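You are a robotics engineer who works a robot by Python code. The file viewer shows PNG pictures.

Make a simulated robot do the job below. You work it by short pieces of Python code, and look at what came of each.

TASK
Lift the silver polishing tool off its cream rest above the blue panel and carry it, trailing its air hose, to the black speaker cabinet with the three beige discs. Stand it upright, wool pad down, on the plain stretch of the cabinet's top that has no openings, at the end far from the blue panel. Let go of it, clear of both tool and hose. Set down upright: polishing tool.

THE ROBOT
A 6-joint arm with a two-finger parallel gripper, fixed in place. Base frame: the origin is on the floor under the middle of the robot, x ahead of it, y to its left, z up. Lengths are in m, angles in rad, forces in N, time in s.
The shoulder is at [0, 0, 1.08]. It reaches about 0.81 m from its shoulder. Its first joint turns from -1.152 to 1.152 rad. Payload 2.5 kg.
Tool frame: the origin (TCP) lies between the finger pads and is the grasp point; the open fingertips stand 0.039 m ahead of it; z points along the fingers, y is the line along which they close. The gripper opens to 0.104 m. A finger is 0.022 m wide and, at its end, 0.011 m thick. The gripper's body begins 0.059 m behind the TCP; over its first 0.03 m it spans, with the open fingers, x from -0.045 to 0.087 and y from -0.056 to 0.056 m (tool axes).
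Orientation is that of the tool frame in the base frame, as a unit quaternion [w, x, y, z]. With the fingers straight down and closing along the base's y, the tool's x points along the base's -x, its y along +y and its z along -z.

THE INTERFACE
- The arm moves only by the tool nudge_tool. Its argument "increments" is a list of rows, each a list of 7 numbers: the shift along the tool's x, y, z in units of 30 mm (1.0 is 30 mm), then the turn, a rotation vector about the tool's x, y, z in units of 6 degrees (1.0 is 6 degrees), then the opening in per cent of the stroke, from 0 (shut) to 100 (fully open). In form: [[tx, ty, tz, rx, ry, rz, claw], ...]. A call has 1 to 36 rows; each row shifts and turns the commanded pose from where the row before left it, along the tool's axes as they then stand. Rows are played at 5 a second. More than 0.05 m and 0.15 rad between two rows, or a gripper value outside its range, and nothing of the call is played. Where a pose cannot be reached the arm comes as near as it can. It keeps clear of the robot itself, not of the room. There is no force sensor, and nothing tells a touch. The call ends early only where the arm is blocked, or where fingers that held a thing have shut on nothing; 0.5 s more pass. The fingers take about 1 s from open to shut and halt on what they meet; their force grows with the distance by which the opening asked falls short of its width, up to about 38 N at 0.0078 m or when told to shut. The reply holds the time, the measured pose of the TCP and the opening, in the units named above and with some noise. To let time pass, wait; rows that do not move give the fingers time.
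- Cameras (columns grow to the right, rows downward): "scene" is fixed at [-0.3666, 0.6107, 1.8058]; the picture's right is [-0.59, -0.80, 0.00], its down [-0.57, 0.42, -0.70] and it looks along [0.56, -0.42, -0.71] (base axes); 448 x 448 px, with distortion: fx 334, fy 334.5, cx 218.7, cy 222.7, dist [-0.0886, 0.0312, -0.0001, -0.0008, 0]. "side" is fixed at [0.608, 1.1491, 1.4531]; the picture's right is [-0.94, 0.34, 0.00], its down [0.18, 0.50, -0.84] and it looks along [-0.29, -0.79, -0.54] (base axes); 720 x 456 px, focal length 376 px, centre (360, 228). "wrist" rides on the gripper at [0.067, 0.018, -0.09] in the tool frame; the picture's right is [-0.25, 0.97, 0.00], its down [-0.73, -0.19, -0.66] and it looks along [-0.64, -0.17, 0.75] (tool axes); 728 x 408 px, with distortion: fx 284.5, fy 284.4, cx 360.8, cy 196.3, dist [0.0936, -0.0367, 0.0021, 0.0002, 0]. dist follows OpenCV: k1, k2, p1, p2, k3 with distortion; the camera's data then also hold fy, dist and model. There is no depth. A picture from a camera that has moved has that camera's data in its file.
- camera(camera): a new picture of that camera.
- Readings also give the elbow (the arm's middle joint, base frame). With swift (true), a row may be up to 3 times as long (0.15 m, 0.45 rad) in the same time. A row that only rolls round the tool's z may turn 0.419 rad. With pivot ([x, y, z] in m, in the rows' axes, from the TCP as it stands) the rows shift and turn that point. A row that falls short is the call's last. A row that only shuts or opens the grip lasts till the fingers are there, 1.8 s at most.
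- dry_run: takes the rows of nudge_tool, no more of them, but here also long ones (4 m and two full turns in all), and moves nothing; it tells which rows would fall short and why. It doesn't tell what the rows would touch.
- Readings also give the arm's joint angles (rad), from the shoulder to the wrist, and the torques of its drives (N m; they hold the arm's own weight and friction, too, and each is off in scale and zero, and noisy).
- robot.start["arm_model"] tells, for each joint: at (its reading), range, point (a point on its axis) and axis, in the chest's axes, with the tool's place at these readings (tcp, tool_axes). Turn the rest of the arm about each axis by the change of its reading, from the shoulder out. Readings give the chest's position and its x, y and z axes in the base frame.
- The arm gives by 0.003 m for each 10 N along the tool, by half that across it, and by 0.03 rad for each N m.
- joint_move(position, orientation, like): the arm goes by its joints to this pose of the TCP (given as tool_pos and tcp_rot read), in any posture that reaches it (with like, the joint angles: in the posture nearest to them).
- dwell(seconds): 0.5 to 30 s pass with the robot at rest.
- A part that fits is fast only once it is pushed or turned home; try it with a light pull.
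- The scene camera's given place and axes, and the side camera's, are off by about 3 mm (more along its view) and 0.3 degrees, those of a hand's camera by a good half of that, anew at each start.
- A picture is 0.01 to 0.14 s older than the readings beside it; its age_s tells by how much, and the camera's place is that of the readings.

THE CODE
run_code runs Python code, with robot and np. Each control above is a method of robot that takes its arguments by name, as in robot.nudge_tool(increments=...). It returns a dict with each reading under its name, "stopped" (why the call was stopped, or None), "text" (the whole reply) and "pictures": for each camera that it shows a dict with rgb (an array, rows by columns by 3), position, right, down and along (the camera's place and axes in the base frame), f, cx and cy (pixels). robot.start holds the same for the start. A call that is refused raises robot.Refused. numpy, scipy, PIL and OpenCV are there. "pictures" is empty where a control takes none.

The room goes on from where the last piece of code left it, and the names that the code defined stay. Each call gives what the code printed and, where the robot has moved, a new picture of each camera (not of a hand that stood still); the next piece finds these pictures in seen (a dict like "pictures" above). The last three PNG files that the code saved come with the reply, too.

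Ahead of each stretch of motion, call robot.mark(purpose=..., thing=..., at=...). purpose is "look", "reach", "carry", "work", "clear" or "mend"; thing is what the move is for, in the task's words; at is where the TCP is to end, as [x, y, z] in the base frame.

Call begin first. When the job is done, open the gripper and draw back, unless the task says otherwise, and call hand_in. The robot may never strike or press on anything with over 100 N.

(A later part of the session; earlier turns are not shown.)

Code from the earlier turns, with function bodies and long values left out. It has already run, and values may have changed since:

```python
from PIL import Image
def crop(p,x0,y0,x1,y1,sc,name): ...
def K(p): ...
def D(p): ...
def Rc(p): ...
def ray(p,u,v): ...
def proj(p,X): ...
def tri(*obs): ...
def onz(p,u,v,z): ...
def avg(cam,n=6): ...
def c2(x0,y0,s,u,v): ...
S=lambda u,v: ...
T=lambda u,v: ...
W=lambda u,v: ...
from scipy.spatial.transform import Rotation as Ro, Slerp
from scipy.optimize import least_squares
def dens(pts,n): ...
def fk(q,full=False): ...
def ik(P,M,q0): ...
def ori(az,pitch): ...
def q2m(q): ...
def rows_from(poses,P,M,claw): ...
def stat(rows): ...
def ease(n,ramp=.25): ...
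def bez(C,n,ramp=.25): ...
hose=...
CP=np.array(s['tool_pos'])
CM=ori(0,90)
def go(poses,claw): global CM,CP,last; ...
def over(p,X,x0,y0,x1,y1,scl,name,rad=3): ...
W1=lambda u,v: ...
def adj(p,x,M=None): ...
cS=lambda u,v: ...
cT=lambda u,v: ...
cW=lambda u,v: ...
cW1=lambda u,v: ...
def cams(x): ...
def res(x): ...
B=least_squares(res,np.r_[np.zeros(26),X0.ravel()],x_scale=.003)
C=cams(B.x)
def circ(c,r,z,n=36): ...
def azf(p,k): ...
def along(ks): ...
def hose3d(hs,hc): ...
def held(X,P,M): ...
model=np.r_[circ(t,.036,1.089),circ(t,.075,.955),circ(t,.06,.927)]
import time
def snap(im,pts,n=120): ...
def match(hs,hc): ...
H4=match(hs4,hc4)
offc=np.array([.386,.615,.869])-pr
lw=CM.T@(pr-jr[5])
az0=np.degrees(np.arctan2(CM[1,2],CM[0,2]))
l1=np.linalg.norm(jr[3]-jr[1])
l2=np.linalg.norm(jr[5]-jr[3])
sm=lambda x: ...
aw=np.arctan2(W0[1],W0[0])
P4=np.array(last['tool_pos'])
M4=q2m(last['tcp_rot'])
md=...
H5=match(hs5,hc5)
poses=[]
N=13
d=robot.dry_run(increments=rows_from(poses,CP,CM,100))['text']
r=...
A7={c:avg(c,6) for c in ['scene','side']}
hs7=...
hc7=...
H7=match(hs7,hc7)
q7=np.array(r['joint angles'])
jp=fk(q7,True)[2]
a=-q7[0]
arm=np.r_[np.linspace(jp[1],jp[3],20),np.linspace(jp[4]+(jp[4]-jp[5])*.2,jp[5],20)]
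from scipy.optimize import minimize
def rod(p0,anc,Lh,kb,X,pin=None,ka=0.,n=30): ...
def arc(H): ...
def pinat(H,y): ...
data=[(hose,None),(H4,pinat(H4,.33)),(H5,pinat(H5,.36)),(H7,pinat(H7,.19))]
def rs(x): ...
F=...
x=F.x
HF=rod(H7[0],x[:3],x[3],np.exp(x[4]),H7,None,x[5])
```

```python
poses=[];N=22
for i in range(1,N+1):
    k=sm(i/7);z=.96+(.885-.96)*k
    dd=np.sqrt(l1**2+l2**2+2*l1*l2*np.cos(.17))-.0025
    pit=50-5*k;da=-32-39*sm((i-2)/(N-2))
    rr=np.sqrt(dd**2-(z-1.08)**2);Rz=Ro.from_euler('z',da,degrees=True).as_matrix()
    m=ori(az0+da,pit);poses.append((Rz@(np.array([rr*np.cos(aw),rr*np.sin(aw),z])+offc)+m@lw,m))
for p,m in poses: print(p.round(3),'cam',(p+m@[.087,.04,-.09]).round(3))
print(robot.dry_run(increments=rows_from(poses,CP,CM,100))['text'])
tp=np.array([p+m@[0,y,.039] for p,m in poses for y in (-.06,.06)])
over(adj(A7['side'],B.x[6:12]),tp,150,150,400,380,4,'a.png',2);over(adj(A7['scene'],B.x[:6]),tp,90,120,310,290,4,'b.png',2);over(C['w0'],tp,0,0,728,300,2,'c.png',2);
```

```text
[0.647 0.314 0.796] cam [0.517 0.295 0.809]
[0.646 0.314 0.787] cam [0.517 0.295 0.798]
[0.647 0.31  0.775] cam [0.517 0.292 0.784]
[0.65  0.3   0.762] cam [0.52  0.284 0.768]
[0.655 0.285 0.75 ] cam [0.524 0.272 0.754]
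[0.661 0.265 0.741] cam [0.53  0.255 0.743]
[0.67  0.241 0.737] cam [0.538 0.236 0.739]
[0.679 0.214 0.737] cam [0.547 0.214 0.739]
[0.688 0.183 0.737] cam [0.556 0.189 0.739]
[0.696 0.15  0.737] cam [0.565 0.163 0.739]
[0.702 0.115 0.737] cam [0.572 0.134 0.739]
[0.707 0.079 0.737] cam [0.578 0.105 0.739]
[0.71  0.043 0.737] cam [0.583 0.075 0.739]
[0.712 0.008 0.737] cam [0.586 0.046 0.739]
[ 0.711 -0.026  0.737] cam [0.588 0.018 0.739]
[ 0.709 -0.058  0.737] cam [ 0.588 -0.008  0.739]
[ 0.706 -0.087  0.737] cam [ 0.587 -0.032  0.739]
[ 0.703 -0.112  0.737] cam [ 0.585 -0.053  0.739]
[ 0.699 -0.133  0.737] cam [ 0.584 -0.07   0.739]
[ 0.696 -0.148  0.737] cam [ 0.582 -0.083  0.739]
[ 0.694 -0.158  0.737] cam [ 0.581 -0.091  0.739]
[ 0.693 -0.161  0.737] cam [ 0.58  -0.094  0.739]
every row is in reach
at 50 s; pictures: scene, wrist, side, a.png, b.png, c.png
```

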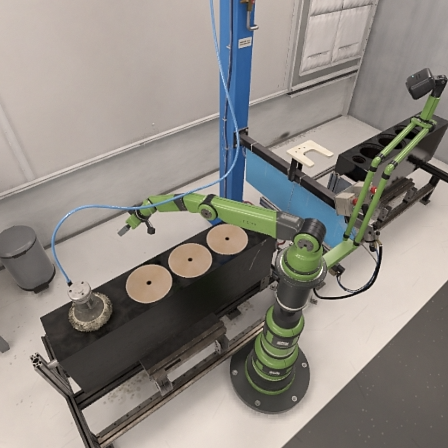

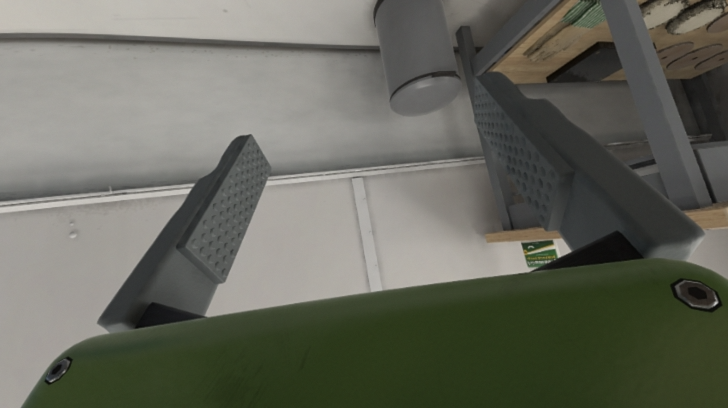

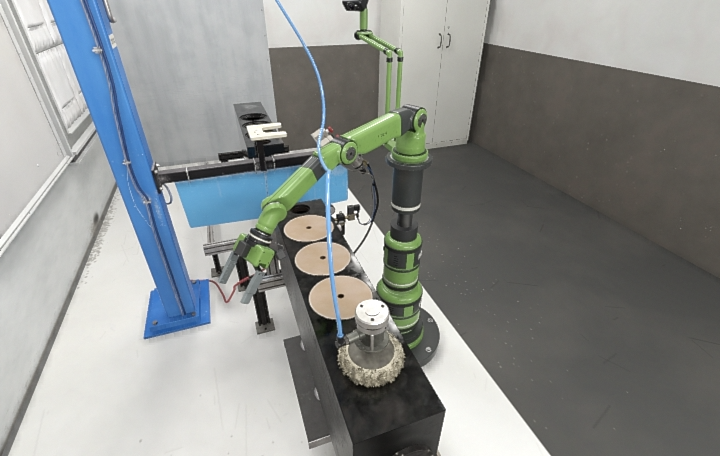

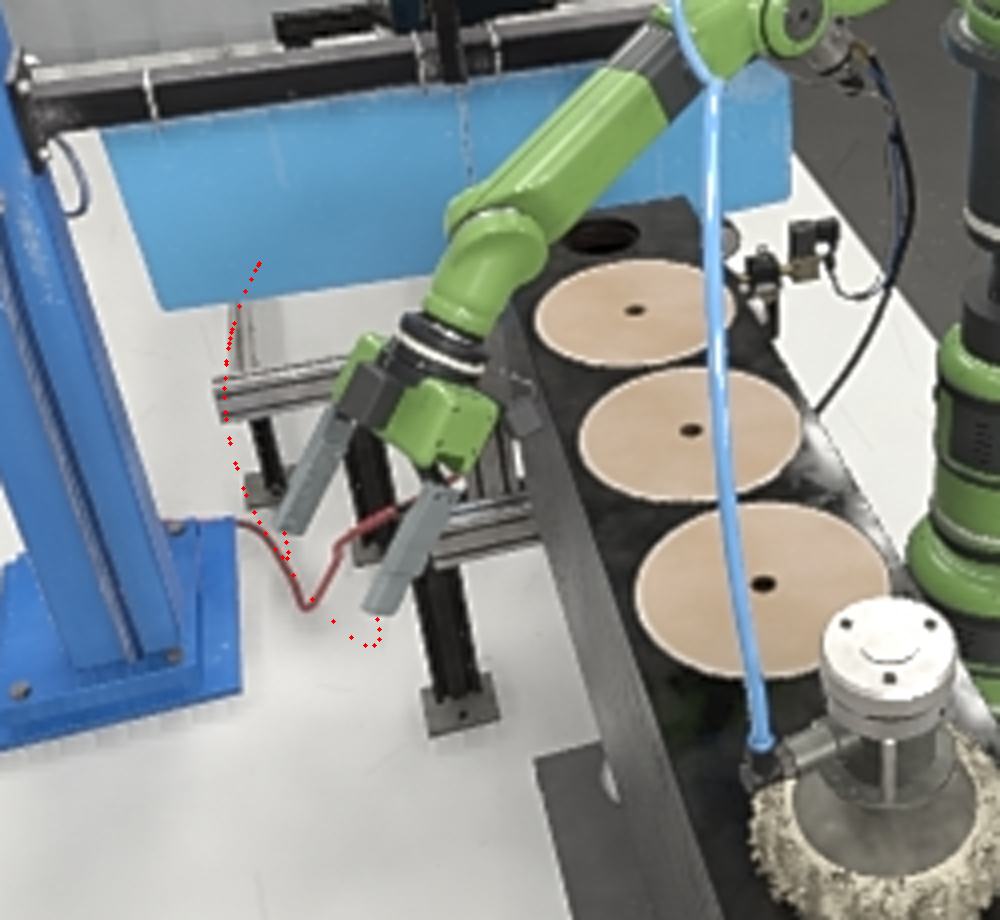

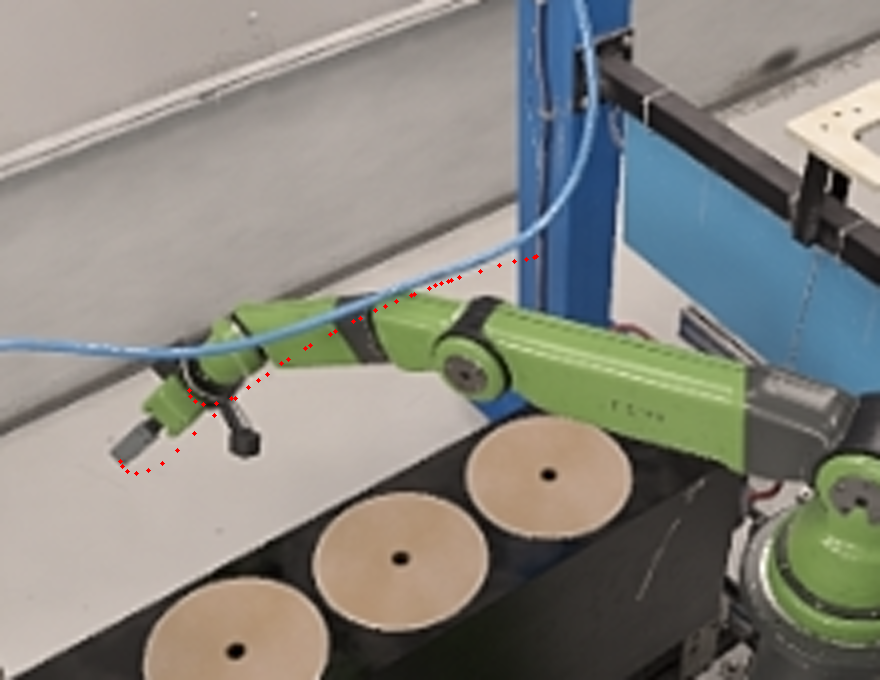

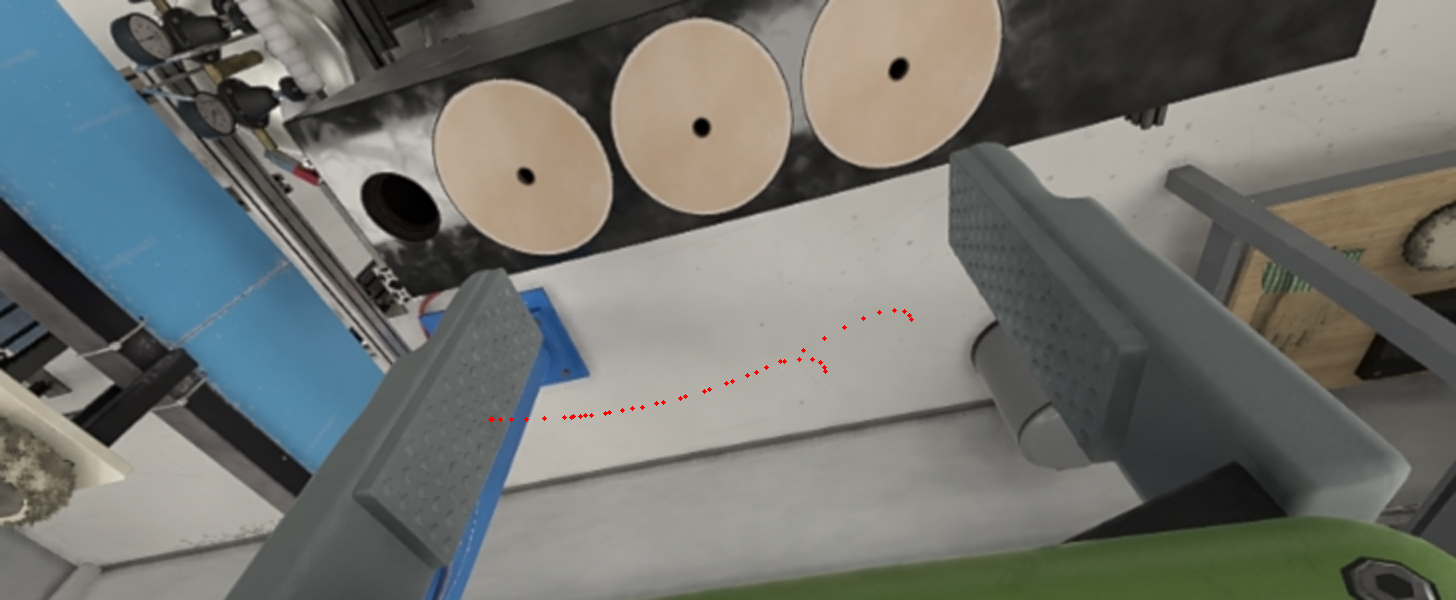

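```python
poses=[];N=24
for i in range(1,N+1):
    k=sm(i/9);z=.96+(.888-.96)*k
    dd=np.sqrt(l1**2+l2**2+2*l1*l2*np.cos(.17))-.0025
    pit=50-5*sm(i/6);da=-32-39*sm((i-2)/(N-2))
    rr=np.sqrt(dd**2-(z-1.08)**2);Rz=Ro.from_euler('z',da,degrees=True).as_matrix()
    m=ori(az0+da,pit);poses.append((Rz@(np.array([rr*np.cos(aw),rr*np.sin(aw),z])+offc)+m@lw,m))
d=robot.dry_run(increments=rows_from(poses,CP,CM,100))['text'];print(d)
if 'every row is in reach' in d:
    robot.mark(purpose='mend',thing='air hose',at=poses[-1][0].tolist())
    go(poses,100)
    r=robot.dwell(seconds=3)
```

```text
every row is in reach
n 24 max step 0.033 max turn 0.046
time_s: 55.2
tool_pos: [0.6948, -0.1621, 0.7397]
tcp_rot: [0.38, 0.105, 0.918, -0.039]
opening: 0.1039
joint angles: [0.23, 1.688, 0.0, 0.473, -0.012, 0.229, -0.099]
joint torques: [0.03, -15.35, -0.07, -4.31, -0.23, -0.74, 0.11]
elbow: [0.3162, -0.0721, 1.0168]
joints allow a turn about the tool's z of: [3.142, -2.967]
chest position: [0.001, -0.0002, 1.0797]
chest axes: [[1.0, 0.0, 0.0], [0.0, 1.0, 0.0], [0.0, 0.0, 1.0]]
err [ 0.0008 -0.0004 -0.0005] [ 0.48 -0.03  0.26]
at 58 s; pictures: scene, wrist, side
```

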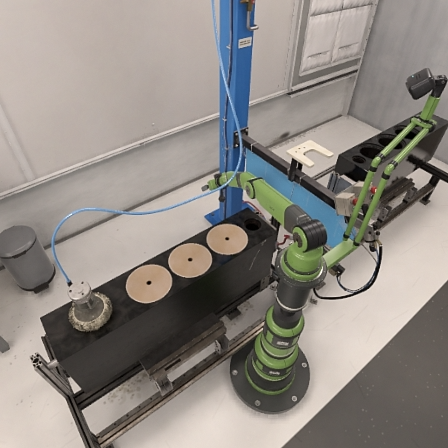

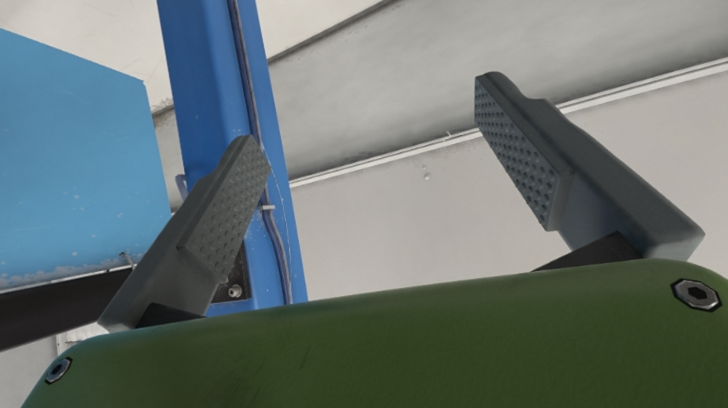

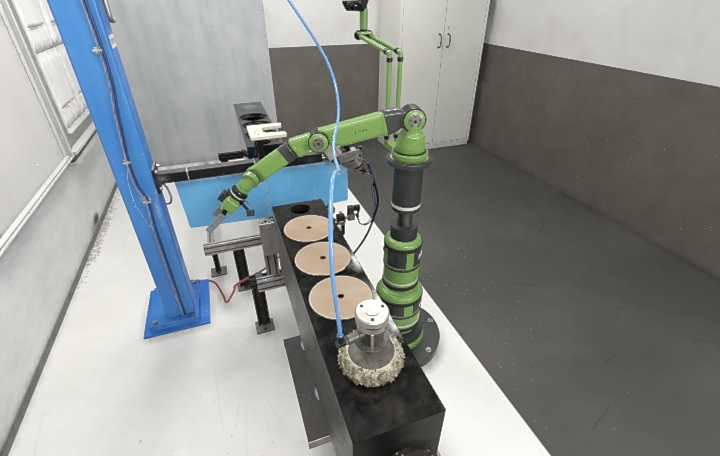

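```python
time.sleep(2.2)
A8={c:avg(c,6) for c in ['scene','side']}
hs8=snap(A8['side']['rgb'],[(340,336),(337,305),(333,270),(331,235),(331,200),(333,178),(338,171),(335,157),(335,135),(338,110),(334,82),(324,55),(307,28),(289,1)])
hc8=snap(A8['scene']['rgb'],[(69,281),(59,264),(53,245),(57,228),(70,214),(88,208),(108,210),(132,213),(158,211),(183,203),(210,192),(230,179),(241,158),(240,135),(232,105),(223,72),(216,35),(213,1)])
H8=match(hs8,hc8);q8=np.array(r['joint angles']);P8,_,jp=fk(q8,True)
print(H8[::8].round(3))
arm=np.r_[np.linspace(jp[1],jp[3],20),np.linspace(jp[4]+(jp[4]-jp[5])*.2,jp[5],20),np.linspace(jp[5],P8,10)];print('hose to arm axis',md(arm,H8))
sd8=adj(A8['side'],B.x[6:12]);sc8=adj(A8['scene'],B.x[:6])
Image.fromarray(np.hstack([over(sd8,H8,200,0,450,400,2.5,None,1),over(sc8,H8,40,0,340,400,2.5,None,1)])).save('a.png')
over(sd8,held(model,P4,M4),310,280,460,420,6,'b.png',2);over(sc8,held(model,P4,M4),30,260,160,370,7,'c.png',2);
```

```text
[[0.463 0.638 0.864]
 [0.468 0.64  0.925]
 [0.472 0.638 0.983]
 [0.472 0.628 1.031]
 [0.467 0.612 1.07 ]
 [0.459 0.588 1.104]
 [0.447 0.552 1.133]
 [0.421 0.499 1.148]
 [0.395 0.428 1.122]
 [0.371 0.349 1.09 ]
 [0.352 0.26  1.081]
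 [0.329 0.171 1.091]
 [0.295 0.095 1.127]
 [0.281 0.053 1.183]
 [0.289 0.035 1.244]
 [0.313 0.03  1.301]
 [0.343 0.028 1.352]
 [0.374 0.025 1.399]]
hose to arm axis 0.182
at 58 s; pictures: a.png, b.png, c.png
```

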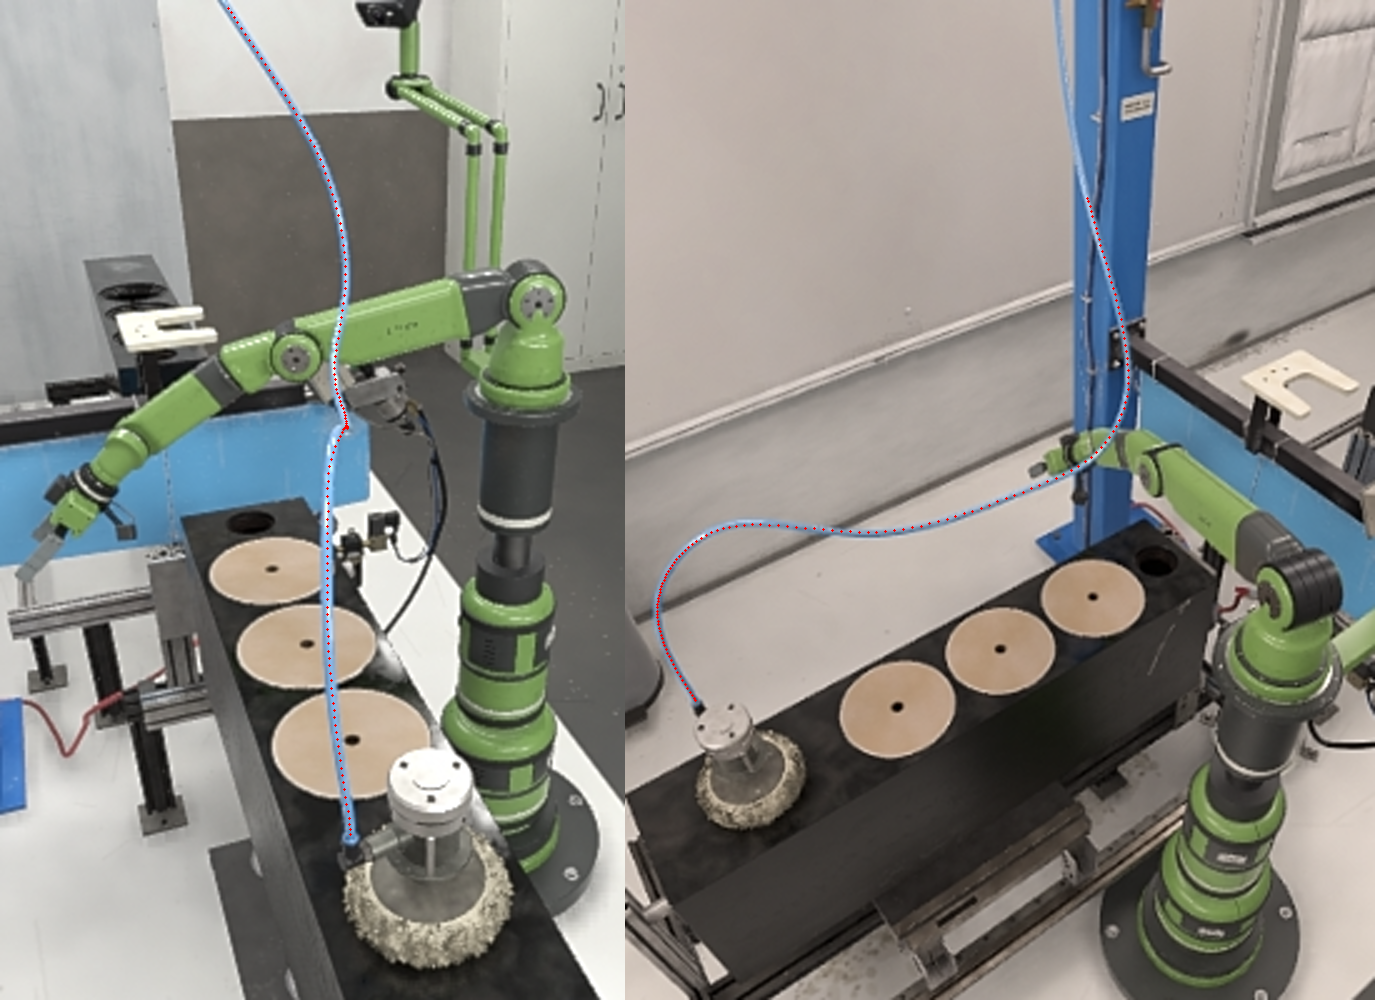

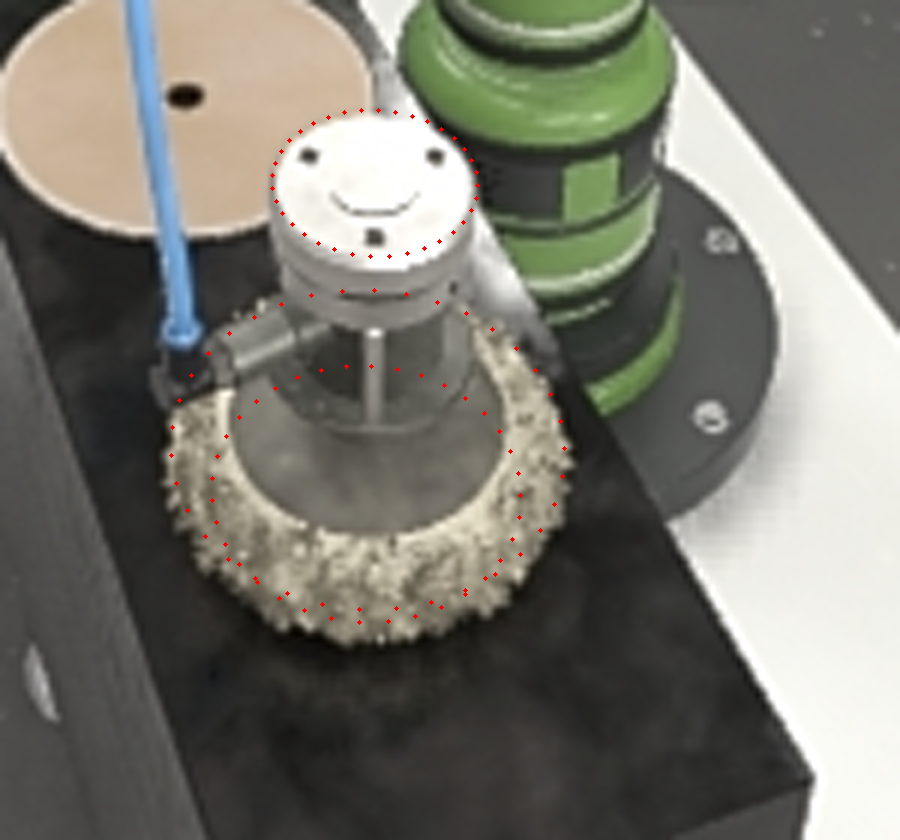

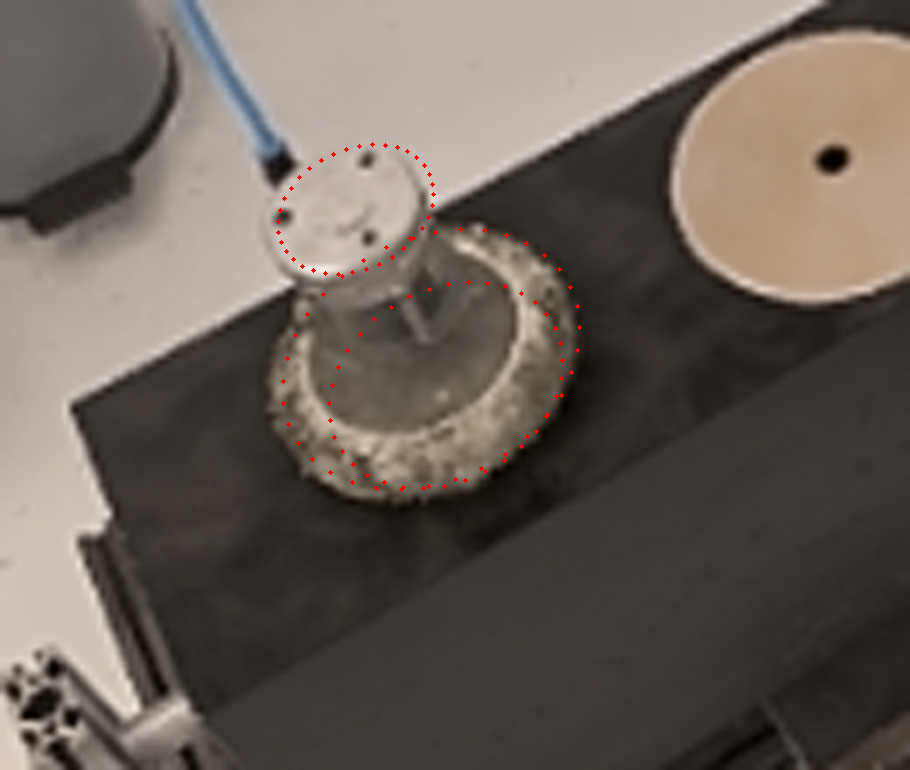

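Request:
hand_in()

```text
Handed in.
```

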